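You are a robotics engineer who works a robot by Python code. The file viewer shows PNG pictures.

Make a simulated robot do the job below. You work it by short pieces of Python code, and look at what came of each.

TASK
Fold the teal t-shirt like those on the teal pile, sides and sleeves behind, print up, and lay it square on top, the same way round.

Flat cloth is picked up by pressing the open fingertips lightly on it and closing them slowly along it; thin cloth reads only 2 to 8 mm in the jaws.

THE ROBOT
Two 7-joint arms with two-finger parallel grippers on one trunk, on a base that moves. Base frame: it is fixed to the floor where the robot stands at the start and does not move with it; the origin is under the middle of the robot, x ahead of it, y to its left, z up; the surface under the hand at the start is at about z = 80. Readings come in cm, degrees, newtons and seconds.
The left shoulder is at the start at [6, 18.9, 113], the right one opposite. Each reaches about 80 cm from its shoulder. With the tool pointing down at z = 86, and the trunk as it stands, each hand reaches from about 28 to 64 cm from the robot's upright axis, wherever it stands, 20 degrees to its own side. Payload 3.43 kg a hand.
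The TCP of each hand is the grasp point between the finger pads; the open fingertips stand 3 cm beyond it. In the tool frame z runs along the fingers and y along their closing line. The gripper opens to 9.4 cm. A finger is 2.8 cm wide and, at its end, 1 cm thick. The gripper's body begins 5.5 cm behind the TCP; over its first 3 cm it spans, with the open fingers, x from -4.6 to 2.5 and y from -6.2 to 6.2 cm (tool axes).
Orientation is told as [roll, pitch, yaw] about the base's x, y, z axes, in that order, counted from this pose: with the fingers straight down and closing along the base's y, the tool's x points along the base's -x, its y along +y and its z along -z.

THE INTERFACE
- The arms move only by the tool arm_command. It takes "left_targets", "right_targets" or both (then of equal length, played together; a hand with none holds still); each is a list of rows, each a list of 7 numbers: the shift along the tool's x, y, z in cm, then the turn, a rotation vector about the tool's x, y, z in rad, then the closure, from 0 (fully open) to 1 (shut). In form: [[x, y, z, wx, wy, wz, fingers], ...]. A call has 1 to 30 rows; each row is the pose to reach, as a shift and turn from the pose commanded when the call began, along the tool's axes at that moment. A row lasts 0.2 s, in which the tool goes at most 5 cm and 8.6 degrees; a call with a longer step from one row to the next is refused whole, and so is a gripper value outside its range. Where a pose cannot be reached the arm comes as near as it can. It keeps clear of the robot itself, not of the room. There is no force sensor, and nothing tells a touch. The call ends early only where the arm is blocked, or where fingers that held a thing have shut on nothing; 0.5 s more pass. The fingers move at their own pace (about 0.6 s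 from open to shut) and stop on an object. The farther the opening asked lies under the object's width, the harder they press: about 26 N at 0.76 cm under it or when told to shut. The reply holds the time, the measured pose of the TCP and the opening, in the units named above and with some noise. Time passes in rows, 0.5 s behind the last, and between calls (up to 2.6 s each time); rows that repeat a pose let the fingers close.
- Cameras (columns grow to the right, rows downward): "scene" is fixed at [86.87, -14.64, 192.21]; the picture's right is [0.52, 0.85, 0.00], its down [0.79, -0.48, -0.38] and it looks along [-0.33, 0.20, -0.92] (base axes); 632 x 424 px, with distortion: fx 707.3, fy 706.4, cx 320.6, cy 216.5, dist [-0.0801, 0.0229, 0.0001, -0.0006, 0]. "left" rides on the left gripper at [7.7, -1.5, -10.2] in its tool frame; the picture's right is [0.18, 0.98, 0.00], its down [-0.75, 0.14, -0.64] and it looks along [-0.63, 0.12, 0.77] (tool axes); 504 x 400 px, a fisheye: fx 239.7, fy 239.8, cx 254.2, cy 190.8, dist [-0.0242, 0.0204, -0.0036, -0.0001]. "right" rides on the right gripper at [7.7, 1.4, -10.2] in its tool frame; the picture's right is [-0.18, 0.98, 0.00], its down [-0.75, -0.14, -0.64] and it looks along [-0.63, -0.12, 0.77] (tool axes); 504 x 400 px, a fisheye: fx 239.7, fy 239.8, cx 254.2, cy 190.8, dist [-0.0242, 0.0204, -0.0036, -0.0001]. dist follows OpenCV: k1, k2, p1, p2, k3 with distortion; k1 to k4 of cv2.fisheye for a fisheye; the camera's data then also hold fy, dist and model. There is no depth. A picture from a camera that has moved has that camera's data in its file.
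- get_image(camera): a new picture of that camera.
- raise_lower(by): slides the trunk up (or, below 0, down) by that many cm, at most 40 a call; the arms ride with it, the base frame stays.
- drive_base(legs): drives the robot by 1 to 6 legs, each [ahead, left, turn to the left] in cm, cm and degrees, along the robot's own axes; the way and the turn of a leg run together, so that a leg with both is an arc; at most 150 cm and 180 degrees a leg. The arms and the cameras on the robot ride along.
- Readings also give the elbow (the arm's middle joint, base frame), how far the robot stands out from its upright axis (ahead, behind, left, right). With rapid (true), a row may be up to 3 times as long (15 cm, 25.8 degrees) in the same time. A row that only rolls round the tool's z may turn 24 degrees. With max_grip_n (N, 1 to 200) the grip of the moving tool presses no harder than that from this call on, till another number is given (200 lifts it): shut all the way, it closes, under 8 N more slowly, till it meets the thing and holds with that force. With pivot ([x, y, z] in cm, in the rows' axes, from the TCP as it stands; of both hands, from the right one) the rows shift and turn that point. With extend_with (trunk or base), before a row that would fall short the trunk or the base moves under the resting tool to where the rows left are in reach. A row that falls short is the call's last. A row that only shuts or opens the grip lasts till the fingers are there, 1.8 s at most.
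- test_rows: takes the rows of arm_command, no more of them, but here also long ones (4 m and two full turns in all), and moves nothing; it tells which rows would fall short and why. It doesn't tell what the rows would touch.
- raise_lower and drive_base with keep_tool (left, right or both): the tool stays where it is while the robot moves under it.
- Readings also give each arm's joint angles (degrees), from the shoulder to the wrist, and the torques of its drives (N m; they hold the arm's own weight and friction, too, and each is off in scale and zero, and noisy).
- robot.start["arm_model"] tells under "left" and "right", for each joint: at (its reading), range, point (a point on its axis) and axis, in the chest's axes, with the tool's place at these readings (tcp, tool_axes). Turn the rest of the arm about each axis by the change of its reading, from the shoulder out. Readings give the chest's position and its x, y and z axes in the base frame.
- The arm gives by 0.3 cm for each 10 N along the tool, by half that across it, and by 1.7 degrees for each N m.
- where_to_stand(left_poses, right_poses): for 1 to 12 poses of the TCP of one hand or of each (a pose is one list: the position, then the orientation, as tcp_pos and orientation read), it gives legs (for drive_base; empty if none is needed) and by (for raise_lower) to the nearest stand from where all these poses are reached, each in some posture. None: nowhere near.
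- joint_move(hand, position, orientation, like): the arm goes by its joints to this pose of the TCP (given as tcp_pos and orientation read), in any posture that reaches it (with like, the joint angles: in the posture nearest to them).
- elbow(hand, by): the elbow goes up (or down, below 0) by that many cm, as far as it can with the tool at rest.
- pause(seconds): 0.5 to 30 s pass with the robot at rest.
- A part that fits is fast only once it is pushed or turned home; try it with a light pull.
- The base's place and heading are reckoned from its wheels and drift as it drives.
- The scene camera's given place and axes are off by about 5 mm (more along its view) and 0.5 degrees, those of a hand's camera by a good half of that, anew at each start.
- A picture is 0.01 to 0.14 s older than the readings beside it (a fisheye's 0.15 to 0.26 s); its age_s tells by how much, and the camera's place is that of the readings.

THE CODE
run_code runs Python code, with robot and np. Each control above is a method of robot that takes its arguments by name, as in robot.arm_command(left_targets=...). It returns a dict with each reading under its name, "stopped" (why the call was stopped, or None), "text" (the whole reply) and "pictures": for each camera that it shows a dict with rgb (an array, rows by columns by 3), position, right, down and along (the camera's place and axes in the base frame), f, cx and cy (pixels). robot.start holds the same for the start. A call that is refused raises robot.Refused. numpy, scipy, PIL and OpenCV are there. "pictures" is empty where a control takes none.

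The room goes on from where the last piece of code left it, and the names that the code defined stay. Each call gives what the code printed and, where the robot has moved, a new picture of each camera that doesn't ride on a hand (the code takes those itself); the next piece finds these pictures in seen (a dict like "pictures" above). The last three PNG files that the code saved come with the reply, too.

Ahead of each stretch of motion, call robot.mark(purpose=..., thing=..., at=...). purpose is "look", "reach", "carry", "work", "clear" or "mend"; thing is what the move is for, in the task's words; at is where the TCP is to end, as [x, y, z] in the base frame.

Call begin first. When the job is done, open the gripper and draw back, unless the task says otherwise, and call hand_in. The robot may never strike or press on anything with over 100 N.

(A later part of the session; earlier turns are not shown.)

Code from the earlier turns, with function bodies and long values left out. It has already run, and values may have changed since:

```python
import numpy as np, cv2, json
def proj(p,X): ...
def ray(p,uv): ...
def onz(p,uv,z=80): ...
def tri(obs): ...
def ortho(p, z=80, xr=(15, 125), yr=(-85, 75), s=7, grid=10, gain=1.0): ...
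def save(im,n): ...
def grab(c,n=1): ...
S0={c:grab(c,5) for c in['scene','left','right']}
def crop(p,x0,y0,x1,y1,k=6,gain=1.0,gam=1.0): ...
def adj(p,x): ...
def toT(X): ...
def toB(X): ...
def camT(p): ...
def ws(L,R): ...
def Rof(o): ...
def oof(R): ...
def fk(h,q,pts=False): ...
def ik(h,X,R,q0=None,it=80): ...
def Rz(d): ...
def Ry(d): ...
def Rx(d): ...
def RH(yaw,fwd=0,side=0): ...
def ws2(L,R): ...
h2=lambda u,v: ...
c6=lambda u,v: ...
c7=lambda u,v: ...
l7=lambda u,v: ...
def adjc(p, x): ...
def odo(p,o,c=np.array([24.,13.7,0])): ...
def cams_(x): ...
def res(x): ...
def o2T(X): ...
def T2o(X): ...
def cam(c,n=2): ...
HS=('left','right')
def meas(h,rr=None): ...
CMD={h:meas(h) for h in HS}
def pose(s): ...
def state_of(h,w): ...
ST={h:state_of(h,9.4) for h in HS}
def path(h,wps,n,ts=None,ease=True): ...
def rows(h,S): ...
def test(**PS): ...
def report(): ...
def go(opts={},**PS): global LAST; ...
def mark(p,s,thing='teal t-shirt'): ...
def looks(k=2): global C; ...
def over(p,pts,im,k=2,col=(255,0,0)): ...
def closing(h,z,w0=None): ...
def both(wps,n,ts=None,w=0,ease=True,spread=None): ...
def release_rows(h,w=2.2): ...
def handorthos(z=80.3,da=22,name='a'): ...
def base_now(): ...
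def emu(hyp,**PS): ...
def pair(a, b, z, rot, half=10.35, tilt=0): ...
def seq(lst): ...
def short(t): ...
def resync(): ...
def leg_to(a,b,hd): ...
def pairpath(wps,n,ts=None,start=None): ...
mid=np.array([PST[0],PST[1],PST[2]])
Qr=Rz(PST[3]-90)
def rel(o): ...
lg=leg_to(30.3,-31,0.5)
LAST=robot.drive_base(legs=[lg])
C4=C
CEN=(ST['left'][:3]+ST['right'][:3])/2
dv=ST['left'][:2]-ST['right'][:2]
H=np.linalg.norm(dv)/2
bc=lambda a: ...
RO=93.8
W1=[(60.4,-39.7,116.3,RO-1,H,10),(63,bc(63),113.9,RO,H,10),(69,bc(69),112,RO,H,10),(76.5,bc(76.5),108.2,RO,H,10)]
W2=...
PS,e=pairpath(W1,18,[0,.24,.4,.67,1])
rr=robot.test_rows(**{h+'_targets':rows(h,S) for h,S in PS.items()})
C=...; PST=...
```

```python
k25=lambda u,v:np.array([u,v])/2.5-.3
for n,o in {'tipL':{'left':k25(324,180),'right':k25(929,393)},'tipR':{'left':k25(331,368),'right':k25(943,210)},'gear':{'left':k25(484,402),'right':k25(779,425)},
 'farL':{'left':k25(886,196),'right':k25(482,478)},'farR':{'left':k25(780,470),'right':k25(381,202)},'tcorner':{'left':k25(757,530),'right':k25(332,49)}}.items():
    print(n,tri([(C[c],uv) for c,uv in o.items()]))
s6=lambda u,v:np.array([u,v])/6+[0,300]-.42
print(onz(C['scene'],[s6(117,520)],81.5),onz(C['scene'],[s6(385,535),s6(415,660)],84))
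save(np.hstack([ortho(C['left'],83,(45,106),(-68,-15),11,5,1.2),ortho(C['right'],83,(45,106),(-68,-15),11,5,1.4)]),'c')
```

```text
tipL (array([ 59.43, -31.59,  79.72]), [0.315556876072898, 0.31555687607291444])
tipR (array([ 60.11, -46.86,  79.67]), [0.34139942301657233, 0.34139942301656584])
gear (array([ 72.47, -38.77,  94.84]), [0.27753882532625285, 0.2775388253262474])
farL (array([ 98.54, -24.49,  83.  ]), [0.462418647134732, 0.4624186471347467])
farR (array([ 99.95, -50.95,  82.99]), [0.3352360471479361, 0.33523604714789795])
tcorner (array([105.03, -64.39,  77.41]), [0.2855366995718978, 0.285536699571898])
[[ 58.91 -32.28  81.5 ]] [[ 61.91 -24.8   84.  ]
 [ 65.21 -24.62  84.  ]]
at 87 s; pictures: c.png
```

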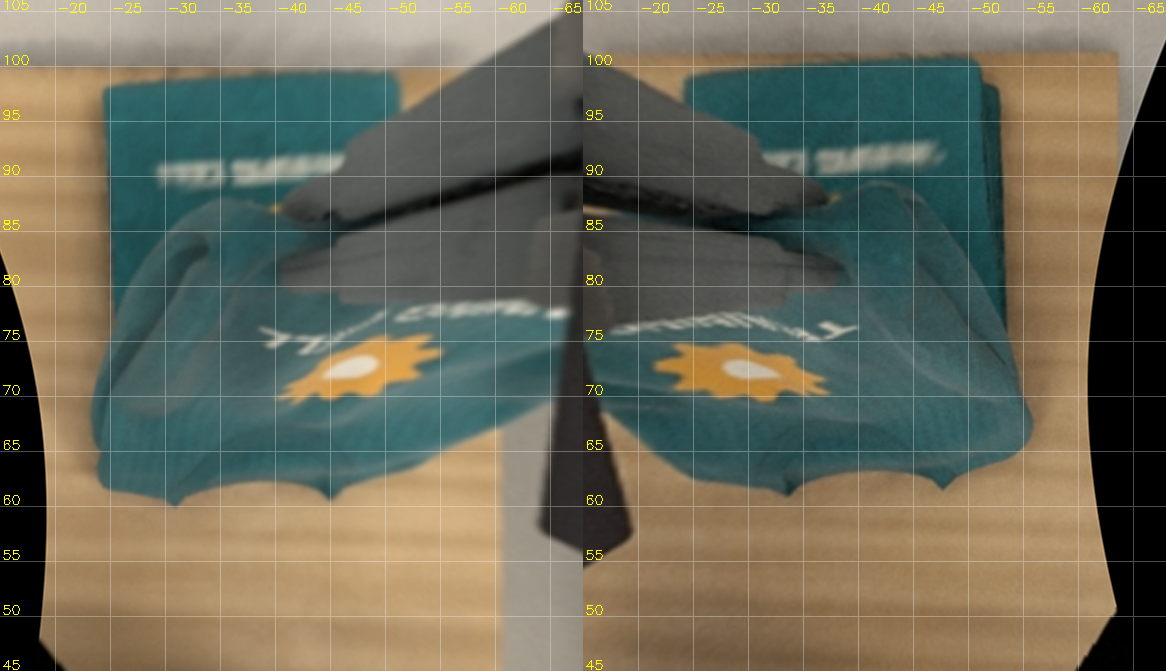

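```python
bc=lambda a:-40.2+(a-67)*1.7/32.5
RO=94.2
W2=[(83.5,bc(83.5),103,RO,H,11),(88.8,bc(88.8),98,RO,H,14),(93.2,bc(93),92.8,RO,H,18),(95.8,bc(96),88.3,RO,H,21),(96.6,bc(96.6),86.0,RO,H,22)]
PS,e=pairpath(W2,22,[0,.27,.5,.72,.9,1])
rr=robot.test_rows(**{h+'_targets':rows(h,S) for h,S in PS.items()}); print(rr['text'])
if 'every row' in rr['text']:
    mark('carry',PS['left'][-1]); go(**PS); PST=e
    C={c:cam(c,4) for c in('scene','left','right')}
    for h in HS: save(crop(C[h],0,0,504,300,2.5,1.5 if h=='right' else 1.15),h)
    save(np.hstack([ortho(C['left'],84.5,(55,106),(-62,-15),12,5,1.2),ortho(C['right'],84.5,(55,106),(-62,-15),12,5,1.4)]),'c')
```

```text
every row is in reach
left tip [ 95.8  -28.27  85.99] err [-0.06  0.16 -0.01] [-0.09 -0.21  0.01] w 0.74 q [-18.7, 83.3, 7.2, 44.5, -20.1, 25.7, -49.8] tq [-0.14, -17.78, -9.74, -6.02, -0.07, -0.38, 0.05]
right tip [ 97.21 -48.65  86.12] err [-0.13  0.24  0.12] [-0.31  0.08 -0.09] w 1.02 q [-0.4, 79.7, 8.9, 50.1, 3.9, 19.4, -97.8] tq [0.41, -18.57, -7.98, -4.74, -0.11, -0.52, -0.02]
t 91.8 chest z 126.34 stopped None
at 92 s; pictures: scene, left.png, right.png, c.png
```

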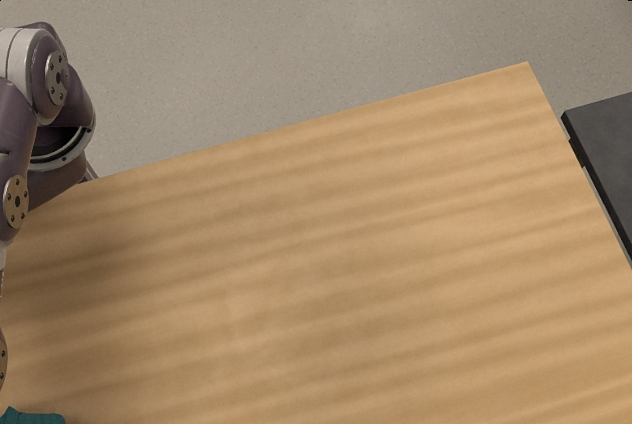

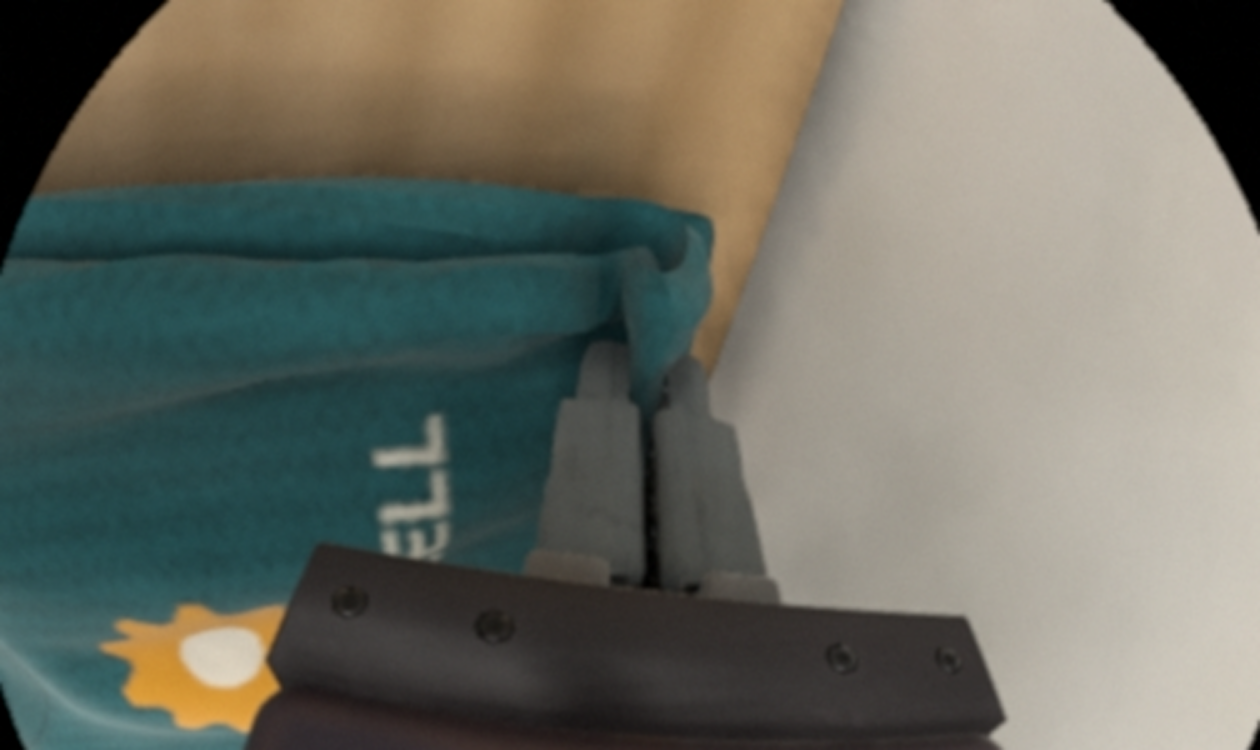

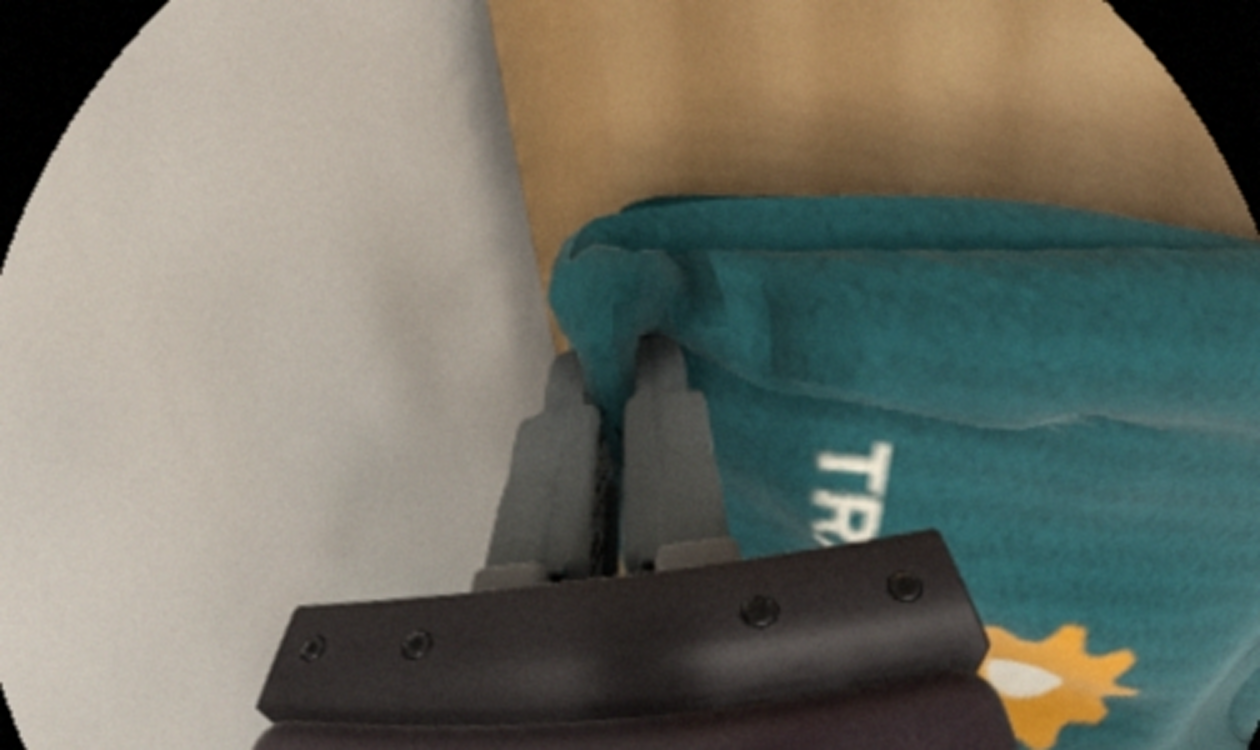

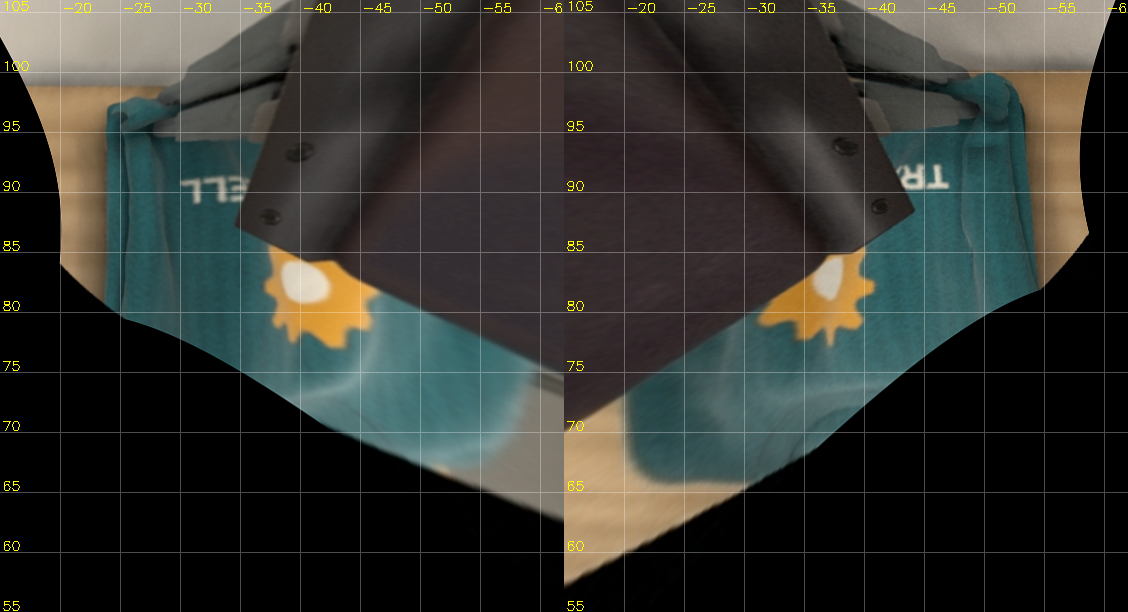

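```python
a=crop(C['scene'],0,384,90,424,12,1.6,.8); b=crop(S0['scene'],0,384,90,424,12,1.6,.8)
save(np.vstack([a,b]),'s')
print('gear',tri([(C['left'],k25(222,657)),(C['right'],k25(1020,678))]))
for z in(81,82,83,84,85): print(z,onz(C['scene'],[(9,406),(64,416)],z)[:,:2].tolist())
print('table far edge',onz(C['left'],[k25(840,5),k25(745,280)],79.8),onz(C['right'],[k25(490,5),k25(535,250)],79.8))
print('wall line',onz(C['left'],[k25(875,5),k25(790,240)],79.8),onz(C['right'],[k25(460,5),k25(505,230)],79.8))
```

```text
gear (array([ 83.26, -38.52,  85.54]), [0.25006651437634525, 0.2500665143763541])
81 [[61.3606118159112, -34.47219304040728], [65.32303119139304, -26.39852464553202]]
82 [[61.60142792212828, -34.095308255487545], [65.52821152554304, -26.094249894887135]]
83 [[61.84224402834535, -33.71842347056783], [65.73339185969303, -25.78997514424225]]
84 [[62.08306013456243, -33.3415386856481], [65.93857219384302, -25.485700393597362]]
85 [[62.323876240779505, -32.96465390072838], [66.143752527993, -25.181425642952476]]
table far edge [[102.44 -15.95  79.8 ]
 [102.45 -27.18  79.8 ]] [[103.24 -59.51  79.8 ]
 [103.27 -50.22  79.8 ]]
wall line [[103.92 -15.25  79.8 ]
 [103.85 -25.22  79.8 ]] [[104.43 -59.84  79.8 ]
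 [104.42 -51.08  79.8 ]]
at 92 s; pictures: s.png
```

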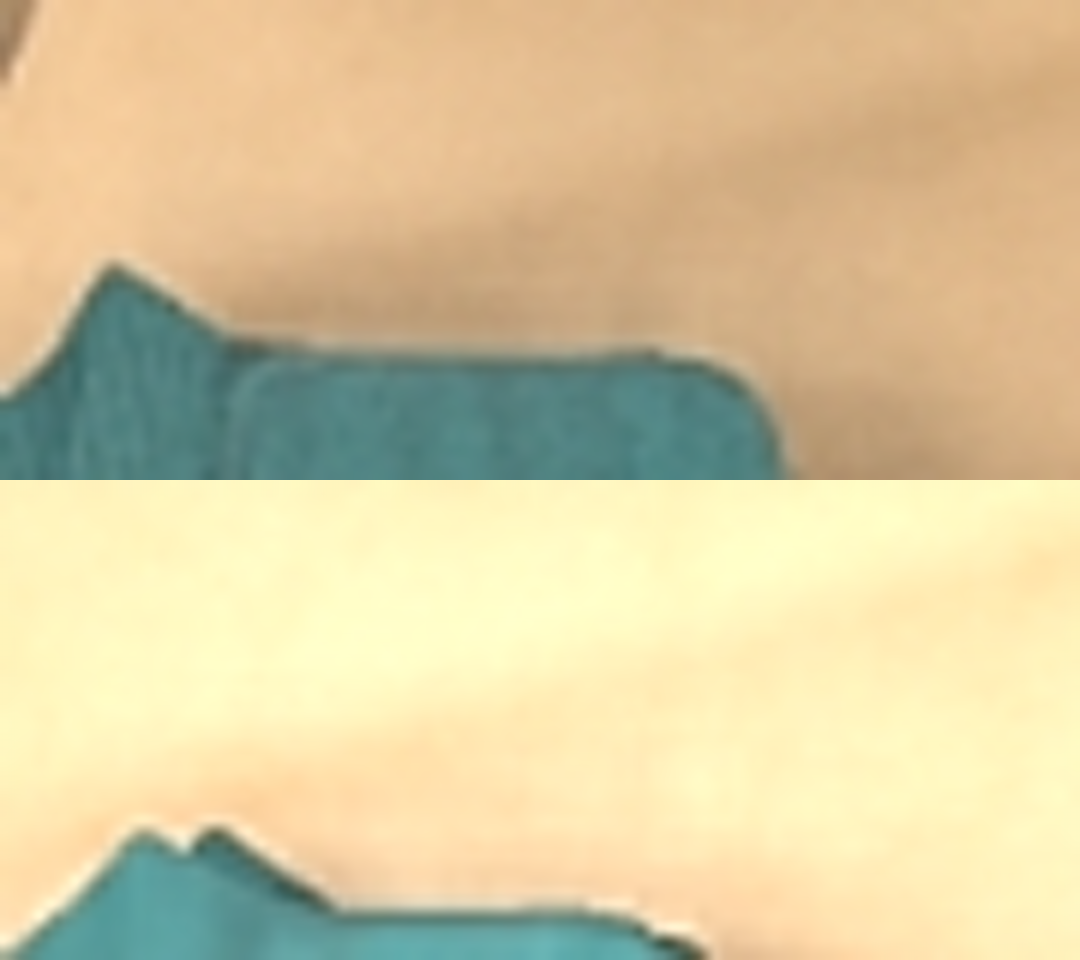

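```python
PS={}
for h in HS:
    s0=ST[h].copy(); s=release_rows(h,2.4); ST[h]=s; y=s[3]; sg=1 if h=='left' else -1
    PS[h]=np.vstack([s,path(h,[[s[0]+0.8,s[1],87.2,y,22,s[5],4.5],[s[0]+0.2,s[1],91,y,21,s[5],4.8],[s[0]-5,s[1]+sg*1,99,y,16,0,6.5],[74,-39+sg*13,110,-90*sg,10,0,9.4]],18,[0,.14,.32,.56,1])]); ST[h]=s0
rr=robot.test_rows(**{h+'_targets':rows(h,S) for h,S in PS.items()}); print(rr['text'])
if 'every row' in rr['text']:
    mark('clear',PS['left'][-1]); go(**PS)
    C={c:cam(c,6) for c in('scene','left','right')}
    for h in HS: save(crop(C[h],100,0,404,240,4,1.5 if h=='right' else 1.15),h)
    save(np.hstack([ortho(C['left'],85,(55,106),(-62,-15),12,5,1.2),ortho(C['right'],85,(55,106),(-62,-15),12,5,1.4)]),'c')
```

```text
every row is in reach
left tip [ 74.01 -25.77 109.98] err [ 0.01  0.23 -0.02] [ 0.    0.   -0.09] w 9.39 q [-22.9, 18.7, 16.7, 107.3, -8.3, 28.2, -59.5] tq [-0.35, -11.36, -8.12, -5.07, -0.06, -0.14, 0.05]
right tip [ 73.96 -51.74 110.05] err [-0.05  0.25  0.05] [ 0.   -0.2   0.11] w 9.39 q [4.1, 11.7, 22.9, 110.0, 2.0, 25.2, -96.5] tq [0.21, -10.31, -6.92, -4.19, -0.05, -0.12, 0.03]
t 100.9 chest z 126.61 stopped None
at 101 s; pictures: scene, left.png, right.png, c.png
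```

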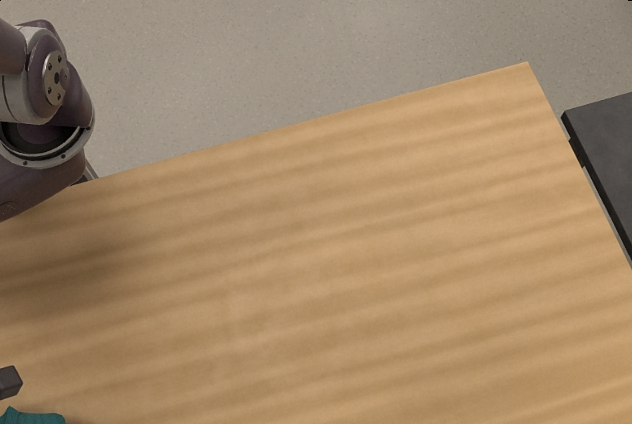

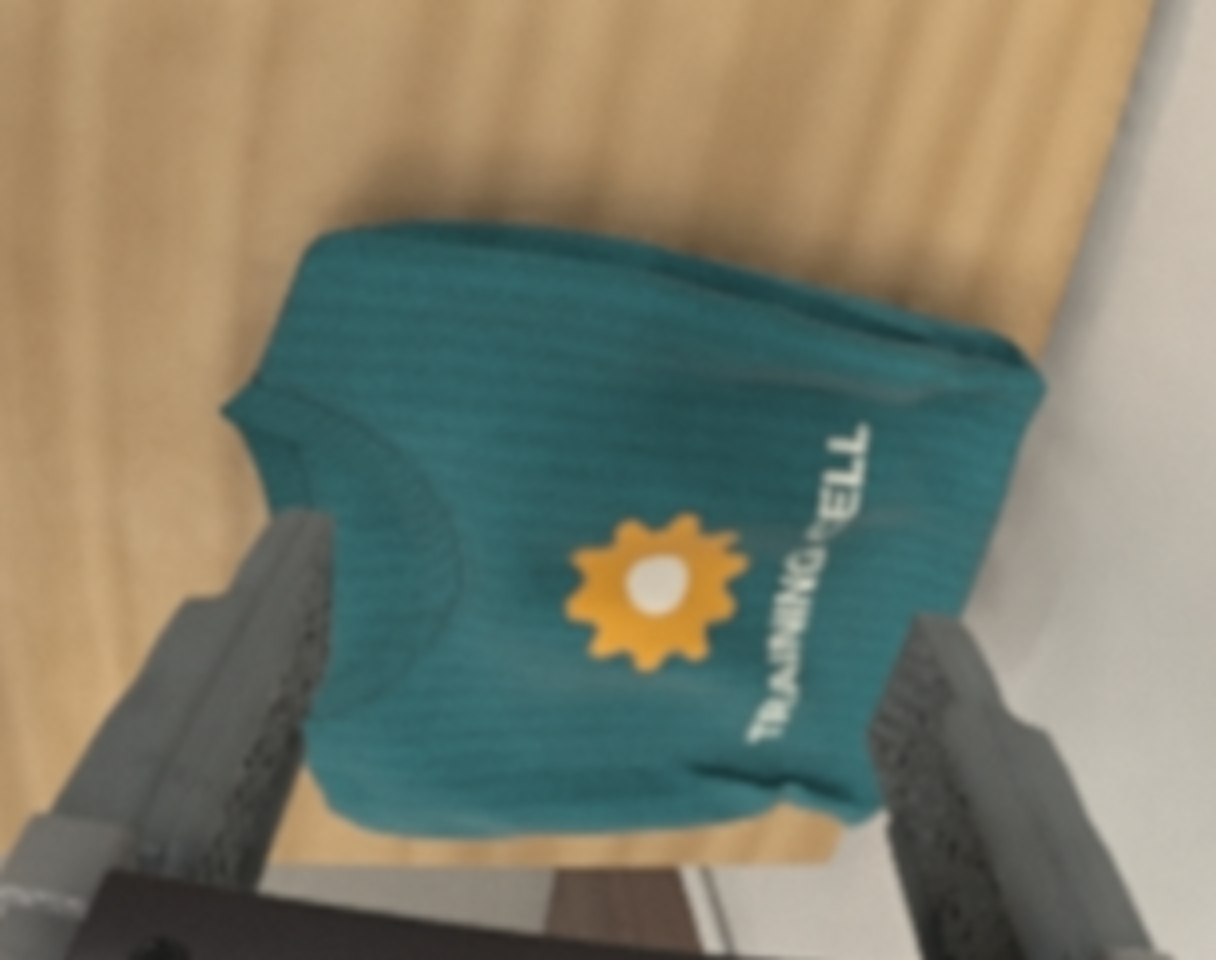

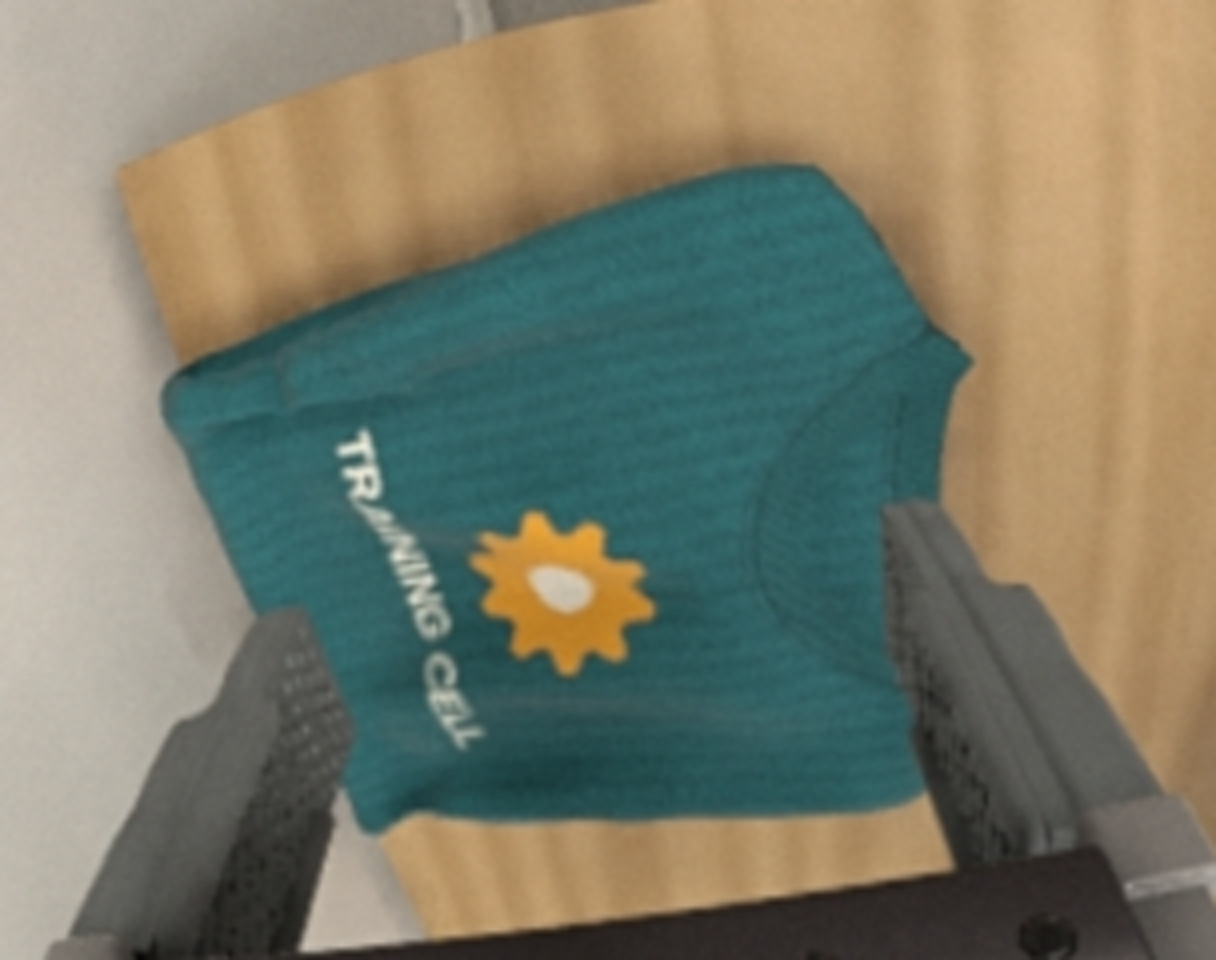

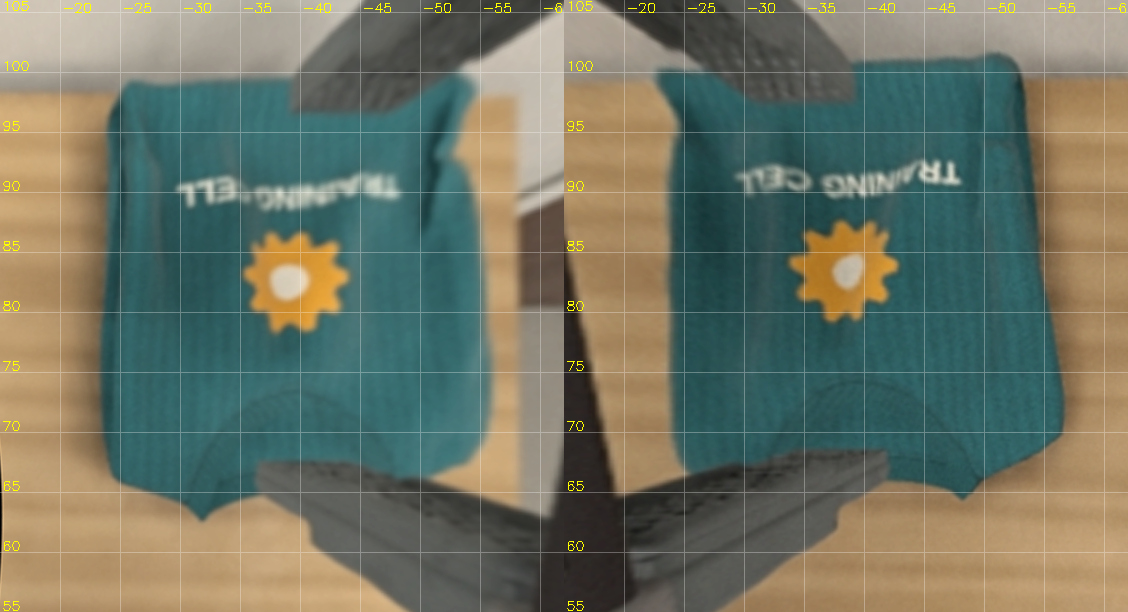

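```python
C5=C
k4=lambda u,v:np.array([u,v])/4+[100,0]-.375
for n,o in {'gear':((657,585),(560,588)),'L end':((868,428),(484,744)),'T':((750,738),(370,432)),'neck':((462,575),(752,540)),'farL':((1046,385),(370,832)),'farR':((855,826),(163,405)),
  'shL':((312,243),(922,795)),'shR':((335,812),(818,168)),'kink':((785,802),(285,360))}.items():
    X,e=tri([(C['left'],k4(*o[0])),(C['right'],k4(*o[1]))]); print(n,X,np.round(e,1))
def tealmask(p):
    a=p['rgb'].astype(float); return ((a[...,1]-a[...,0])>0.18*a[...,1])&(a[...,1]>12)
def edgeprof(p,z,side,aa=np.arange(66,100,3.)):
    m=tealmask(p); out=[]
    for a in aa:
        bs=np.arange(-15,-30,-.05) if side=='L' else np.arange(-63,-48,.05)
        uv=proj(p,np.c_[np.full_like(bs,a),bs,np.full_like(bs,z)]).round().astype(int)
        ok=(uv[:,0]>=0)&(uv[:,0]<m.shape[1])&(uv[:,1]>=0)&(uv[:,1]<m.shape[0]); v=np.zeros(len(bs),bool); v[ok]=m[uv[ok,1],uv[ok,0]]
        out.append(bs[v.argmax()] if v.any() else np.nan)
    return np.array(out)
print('a   ',np.arange(66,100,3.))
l,r_=edgeprof(C['left'],85,'L'),edgeprof(C['right'],85,'R'); print('L   ',l);print('R   ',r_);print('W   ',l-r_)
l0,r0=edgeprof(C4['left'],82.3,'L'),edgeprof(C4['right'],82.3,'R'); print('pileL',l0);print('pileR',r0);print('W   ',l0-r0)
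# silhouettes seen across the shirt give the height of the side rolls
for h,side,bb in(('left','R',r_),('right','L',l)):
    m=tealmask(C[h]); out=[]
    for a,b in zip(np.arange(66,100,3.),bb):
        zs=np.arange(93,80,-.05); b2=b+(1.2 if side=='R' else -1.2)
        if np.isnan(b): out.append(np.nan); continue
        uv=proj(C[h],np.c_[np.full_like(zs,a),np.full_like(zs,b2),zs]).round().astype(int); v=m[uv[:,1],uv[:,0]]
        out.append(zs[v.argmax()] if v.any() else np.nan)
    print('ztop',side,np.array(out))
```

```text
gear [ 82.89 -38.98  85.37] [0.4 0.4]
L end [ 90.08 -29.67  85.32] [0.3 0.3]
T [ 89.99 -47.96  85.28] [0.4 0.4]
neck [ 73.99 -39.91  83.88] [0.4 0.4]
farL [ 97.61 -25.21  87.33] [0.2 0.2]
farR [ 97.58 -52.32  88.04] [0.9 0.9]
shL [ 66.35 -24.76  84.61] [0.3 0.3]
shR [ 68.67 -56.1   82.96] [1.1 1.1]
kink [ 93.11 -52.26  85.59] [0.2 0.2]
a    [66. 69. 72. 75. 78. 81. 84. 87. 90. 93. 96. 99.]
L    [-25.05 -23.8  -23.55 -23.35 -23.45 -23.8  -23.9  -24.   -24.05 -24.1  -24.2  -25.65]
R    [-49.8  -55.15 -56.55 -56.25 -55.75 -55.1  -54.45 -54.2  -54.   -53.75 -53.3  -53.05]
W    [24.75 31.35 33.   32.9  32.3  31.3  30.55 30.2  29.95 29.65 29.1  27.4 ]
pileL [-25.95 -25.25 -25.85 -25.7  -25.5  -25.3  -25.15 -25.   -25.   -24.65 -24.65 -27.65]
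pileR [-49.7  -53.6  -53.55 -53.35 -53.35 -53.15 -53.   -52.8  -52.8  -52.45 -52.55 -51.45]
W    [23.75 28.35 27.7  27.65 27.85 27.85 27.85 27.8  27.8  27.8  27.9  23.8 ]
ztop R [84.95 85.65 85.05 85.6  85.7  86.3  86.65 86.55 86.05 84.95 87.05 85.95]
ztop L [  nan 85.7  85.65 85.65 85.7  86.   86.05 86.4  86.45 86.15 86.2  86.35]
at 101 s; pictures: none, as the robot has not moved
```

```python
PS={}
for h,sg,b0,b1,a0 in(('left',1,-20.4,-24.5,75.0),('right',-1,-59.9,-54.8,76.0)):
    y=-90*sg+2.5
    PS[h]=path(h,[[a0,b0+sg*0.3,92,y,3,0,9.4],[a0,b0,83.6,y,0,0,9.4],[a0,b0-sg*1.5,82.3,y,0,0,9.4],[a0,b1,81.0,y,0,0,9.4]],22,[0,.3,.54,.68,1])
rr=robot.test_rows(**{h+'_targets':rows(h,S) for h,S in PS.items()}); print(rr['text'])
if 'every row' in rr['text']:
    mark('work',PS['left'][-1]); go(**PS)
    C={c:cam(c,3) for c in('scene','left','right')}
    for h in HS: save(crop(C[h],0,0,504,300,2.5,1.5 if h=='right' else 1.15),h)
    save(crop(C['scene'],0,344,130,424,8,1.4,.85),'s')
```

```text
every row is in reach
left tip [ 74.97 -23.62  81.19] err [-0.05  0.85  0.19] [ 0.61 -0.27  0.31] w 9.39 q [-17.6, 65.1, 23.7, 77.4, -2.6, 13.7, -66.4] tq [-13.17, -15.28, -8.35, -5.21, 1.45, -1.53, -0.02]
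right tip [ 75.95 -55.41  81.28] err [-0.07 -0.57  0.28] [-0.69 -0.23  0.71] w 9.39 q [8.1, 62.5, 28.6, 74.4, -2.8, 14.1, -99.3] tq [-18.02, -11.77, -4.25, -0.17, 2.17, 0.41, 0.36]
t 105.5 chest z 126.61 stopped None
at 106 s; pictures: scene, left.png, right.png, s.png
```

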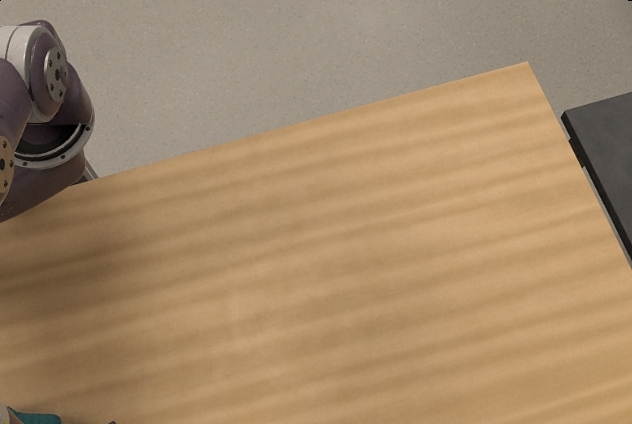

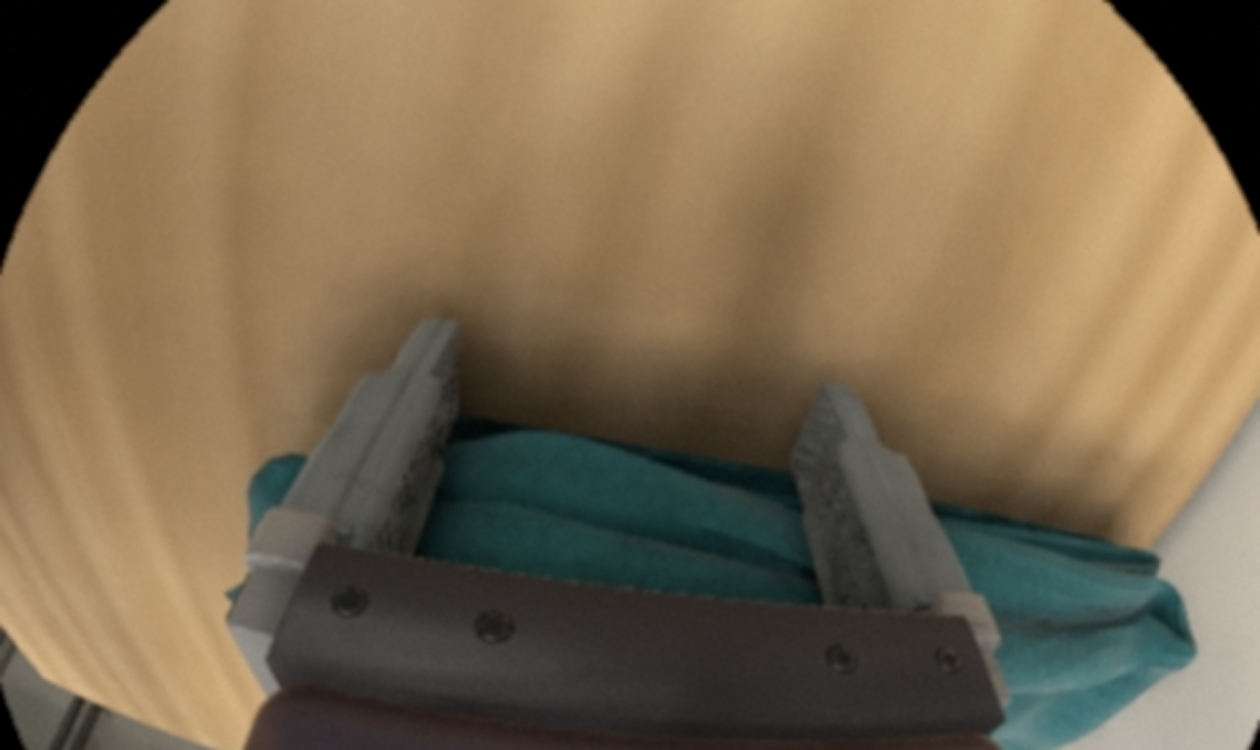

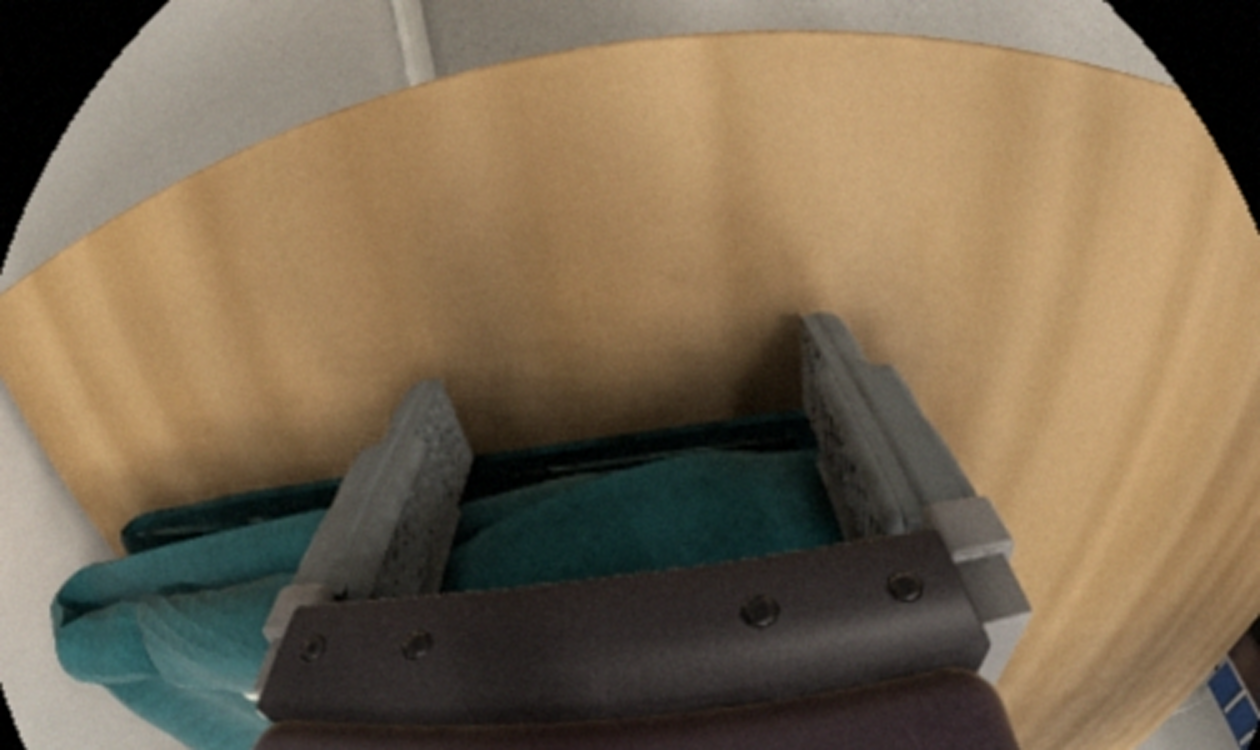

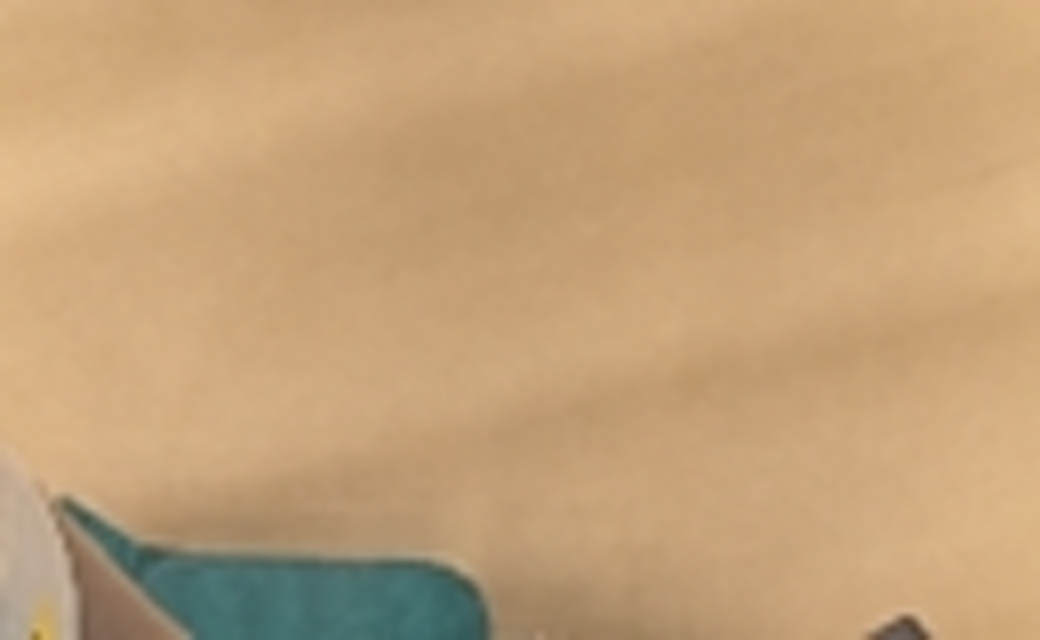

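```python
PS={}
for h,sg in(('left',1),('right',-1)):
    s=ST[h]; y=s[3]
    PS[h]=path(h,[[s[0],s[1]+sg*2.2,81.3,y,0,0,9.4],[s[0],s[1]+sg*3.8,83.5,y,0,0,9.4],[s[0],s[1]+sg*3.8,92,y,3,0,9.4],[74,-39+sg*13,110,-90*sg,10,0,9.4]],17,[0,.18,.34,.58,1])
mark('clear',PS['left'][-1]); go(**PS)
def survey():
    global C
    C={c:cam(c,6) for c in('scene','left','right')}
    for h in HS: save(crop(C[h],100,0,404,240,4,1.5 if h=='right' else 1.15),h)
    save(np.hstack([ortho(C['left'],85,(55,106),(-62,-15),12,5,1.2),ortho(C['right'],85,(55,106),(-62,-15),12,5,1.4)]),'c')
    print('a   ',np.arange(66,100,3.))
    l,r_=edgeprof(C['left'],85,'L'),edgeprof(C['right'],85,'R'); print('L   ',l);print('R   ',r_);print('W   ',l-r_)
    print('pileL',l0);print('pileR',r0)
    for h,side,bb in(('left','R',r_),('right','L',l)):
        m=tealmask(C[h]); out=[]
        for a,b in zip(np.arange(66,100,3.),bb):
            zs=np.arange(93,80,-.05); b2=b+(1.2 if side=='R' else -1.2)
            if np.isnan(b): out.append(np.nan); continue
            uv=proj(C[h],np.c_[np.full_like(zs,a),np.full_like(zs,b2),zs]).round().astype(int); v=m[uv[:,1],uv[:,0]]
            out.append(zs[v.argmax()] if v.any() else np.nan)
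        print('ztop',side,np.array(out))
survey()
```

```text
left tip [ 73.92 -25.76 110.  ] err [-0.08  0.25 -0.  ] [-0.3  -0.    0.11] w 9.39 q [-22.8, 17.4, 18.9, 106.2, -7.7, 28.4, -59.9] tq [-0.26, -10.56, -7.94, -5.42, 0.02, -0.16, 0.0]
right tip [ 73.82 -51.81 110.07] err [-0.17  0.19  0.08] [-0.1   0.1  -0.09] w 9.39 q [4.1, 10.6, 24.7, 108.9, 1.6, 25.9, -96.0] tq [-0.33, -10.11, -7.0, -4.5, 0.04, -0.1, 0.04]
t 109.4 chest z 126.59 stopped None
a    [66. 69. 72. 75. 78. 81. 84. 87. 90. 93. 96. 99.]
L    [-25.05 -24.1  -23.7  -23.65 -23.9  -23.9  -24.   -24.1  -24.15 -24.15 -24.2  -25.85]
R    [-49.65 -55.05 -55.85 -56.05 -55.7  -54.7  -54.45 -54.4  -54.2  -54.   -53.35 -53.1 ]
W    [24.6  30.95 32.15 32.4  31.8  30.8  30.45 30.3  30.05 29.85 29.15 27.25]
pileL [-25.95 -25.25 -25.85 -25.7  -25.5  -25.3  -25.15 -25.   -25.   -24.65 -24.65 -27.65]
pileR [-49.7  -53.6  -53.55 -53.35 -53.35 -53.15 -53.   -52.8  -52.8  -52.45 -52.55 -51.45]
ztop R [84.95 85.45 85.15 85.15 85.45 86.4  86.6  86.6  86.1  84.9  87.25 85.95]
ztop L [  nan 85.65 85.7  85.85 86.   86.25 86.25 86.65 86.65 86.25 86.3  86.3 ]
at 109 s; pictures: scene, left.png, right.png, c.png
```

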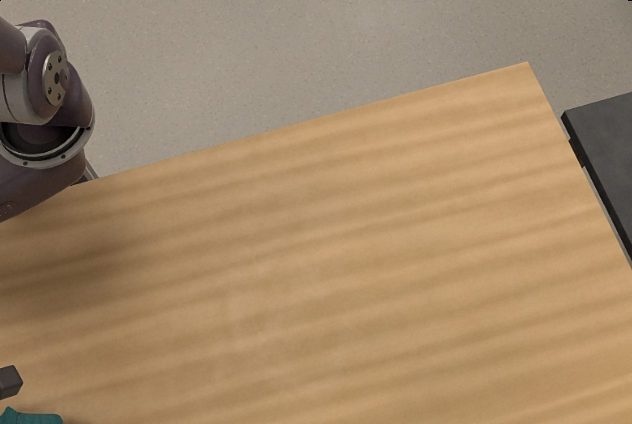

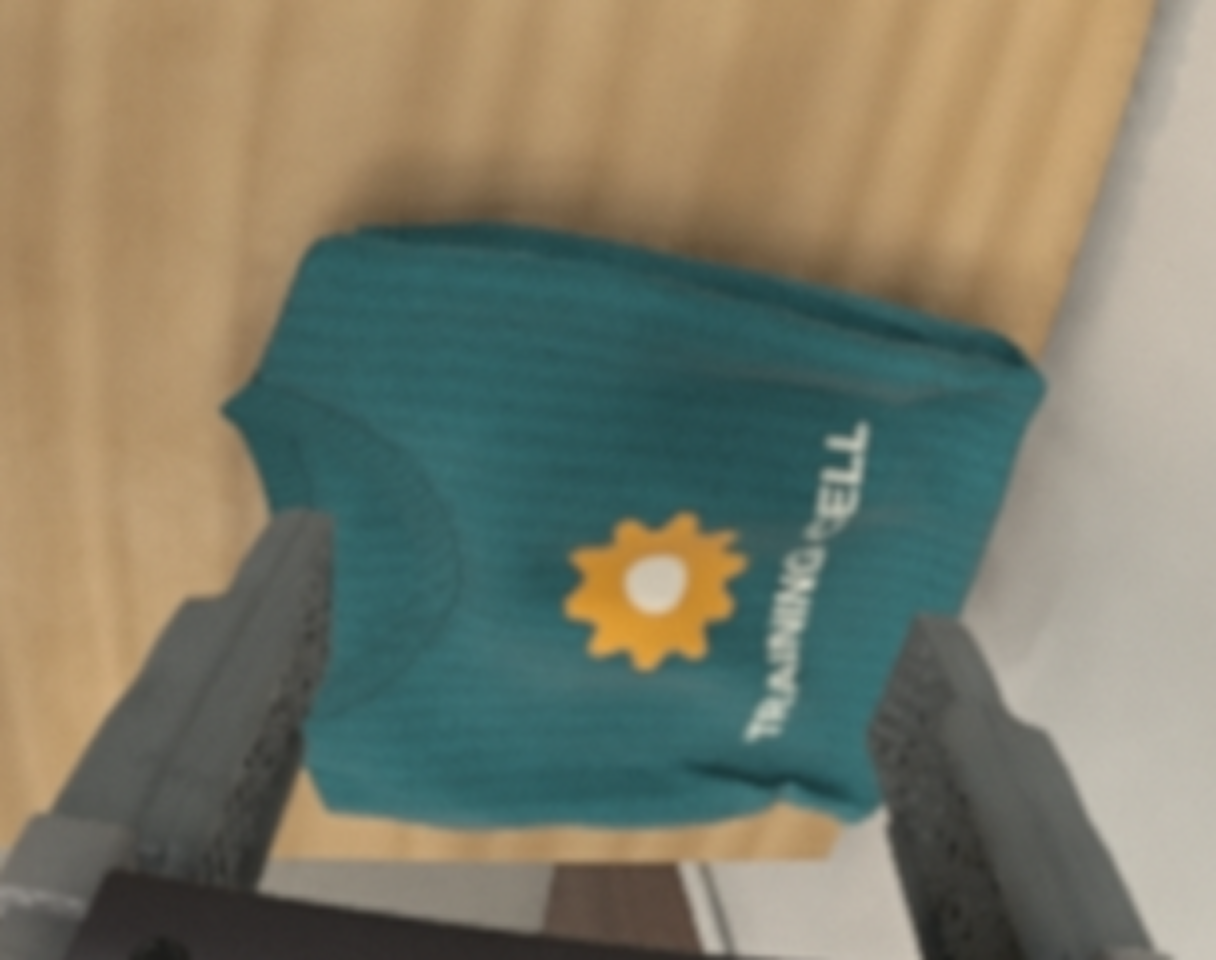

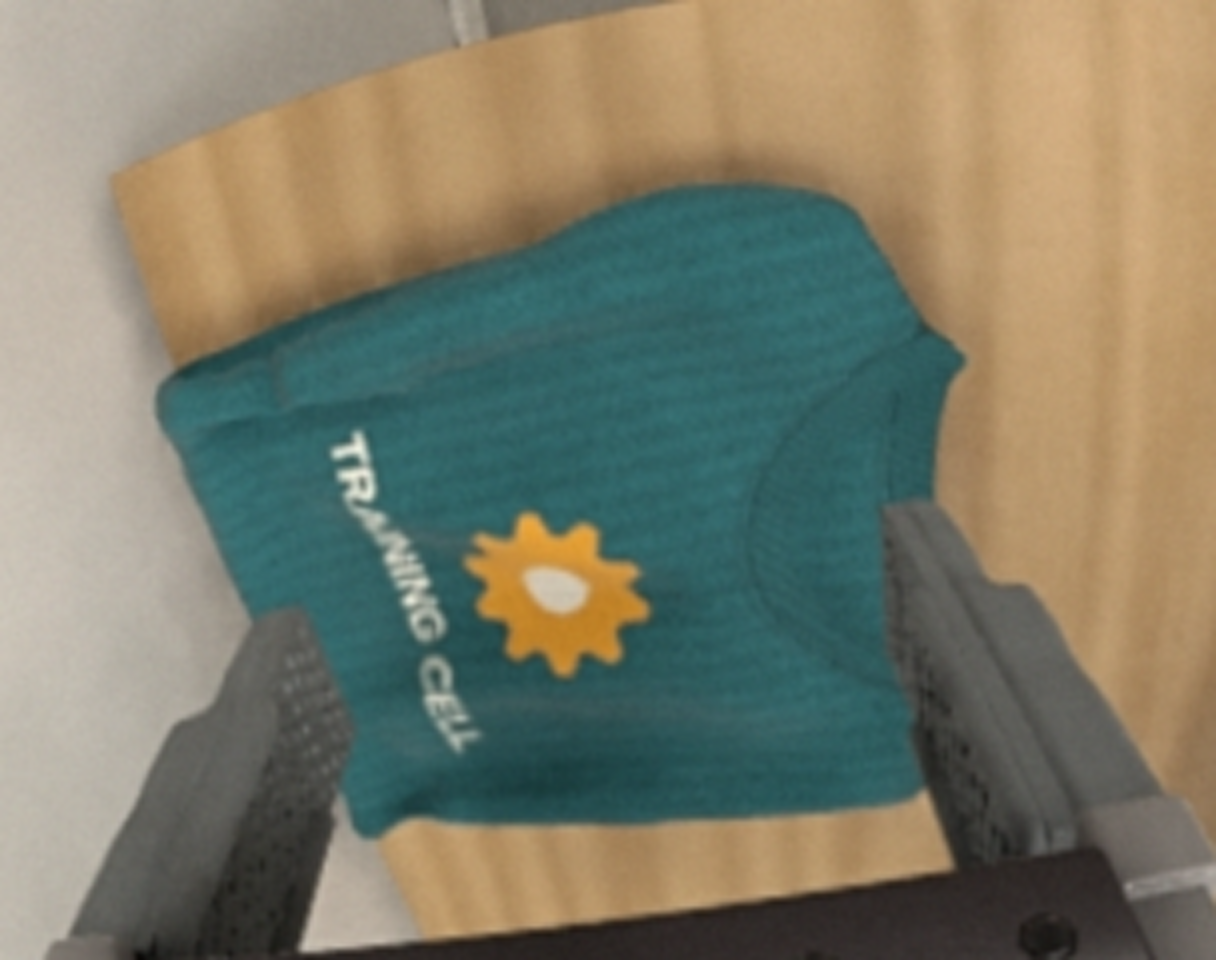

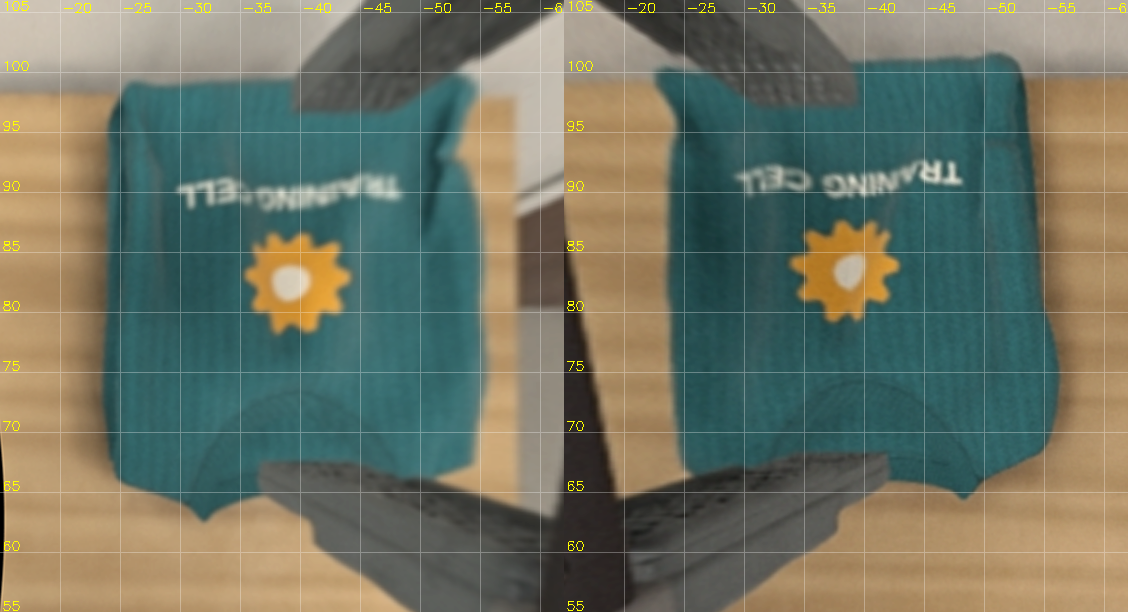

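```python
PS={'left':path('left',[[74.2,-20.4,93,-87.5,3,0,4.5],[74.2,-20.5,85.2,-87.5,0,0,3.5],[74.2,-21.6,83.7,-87.5,0,0,3.5],[74.2,-24.4,83.6,-87.5,0,0,3.5]],20,[0,.3,.56,.7,1]),
    'right':path('right',[[75.2,-59.9,92,92.5,3,0,4.5],[75.2,-59.8,83.8,92.5,0,0,3.5],[75.2,-58.3,82.5,92.5,0,0,3.5],[75.2,-55.9,80.8,92.5,0,0,3.5]],20,[0,.3,.56,.7,1])}
rr=robot.test_rows(**{h+'_targets':rows(h,S) for h,S in PS.items()}); print(rr['text'])
if 'every row' in rr['text']:
    mark('work',PS['left'][-1]); go(**PS)
    C={c:cam(c,3) for c in('scene','left','right')}
    for h in HS: save(crop(C[h],0,0,504,300,2.5,1.7 if h=='right' else 1.3),h)
```

```text
every row is in reach
left tip [ 74.1  -23.98  83.6 ] err [-0.11  0.4   0.  ] [ 0.5  -0.08 -0.19] w 3.44 q [-18.5, 58.9, 26.5, 80.8, -2.1, 13.7, -66.6] tq [-3.57, -15.32, -8.17, -4.15, 0.41, -0.46, 0.14]
right tip [ 75.09 -55.81  80.96] err [-0.1   0.09  0.16] [0.1  0.   0.21] w 3.5 q [9.4, 61.5, 30.9, 74.1, 0.6, 13.4, -103.3] tq [-2.59, -14.12, -5.9, -1.87, 0.37, 0.19, 0.08]
t 113.7 chest z 126.62 stopped None
at 114 s; pictures: scene, left.png, right.png
```

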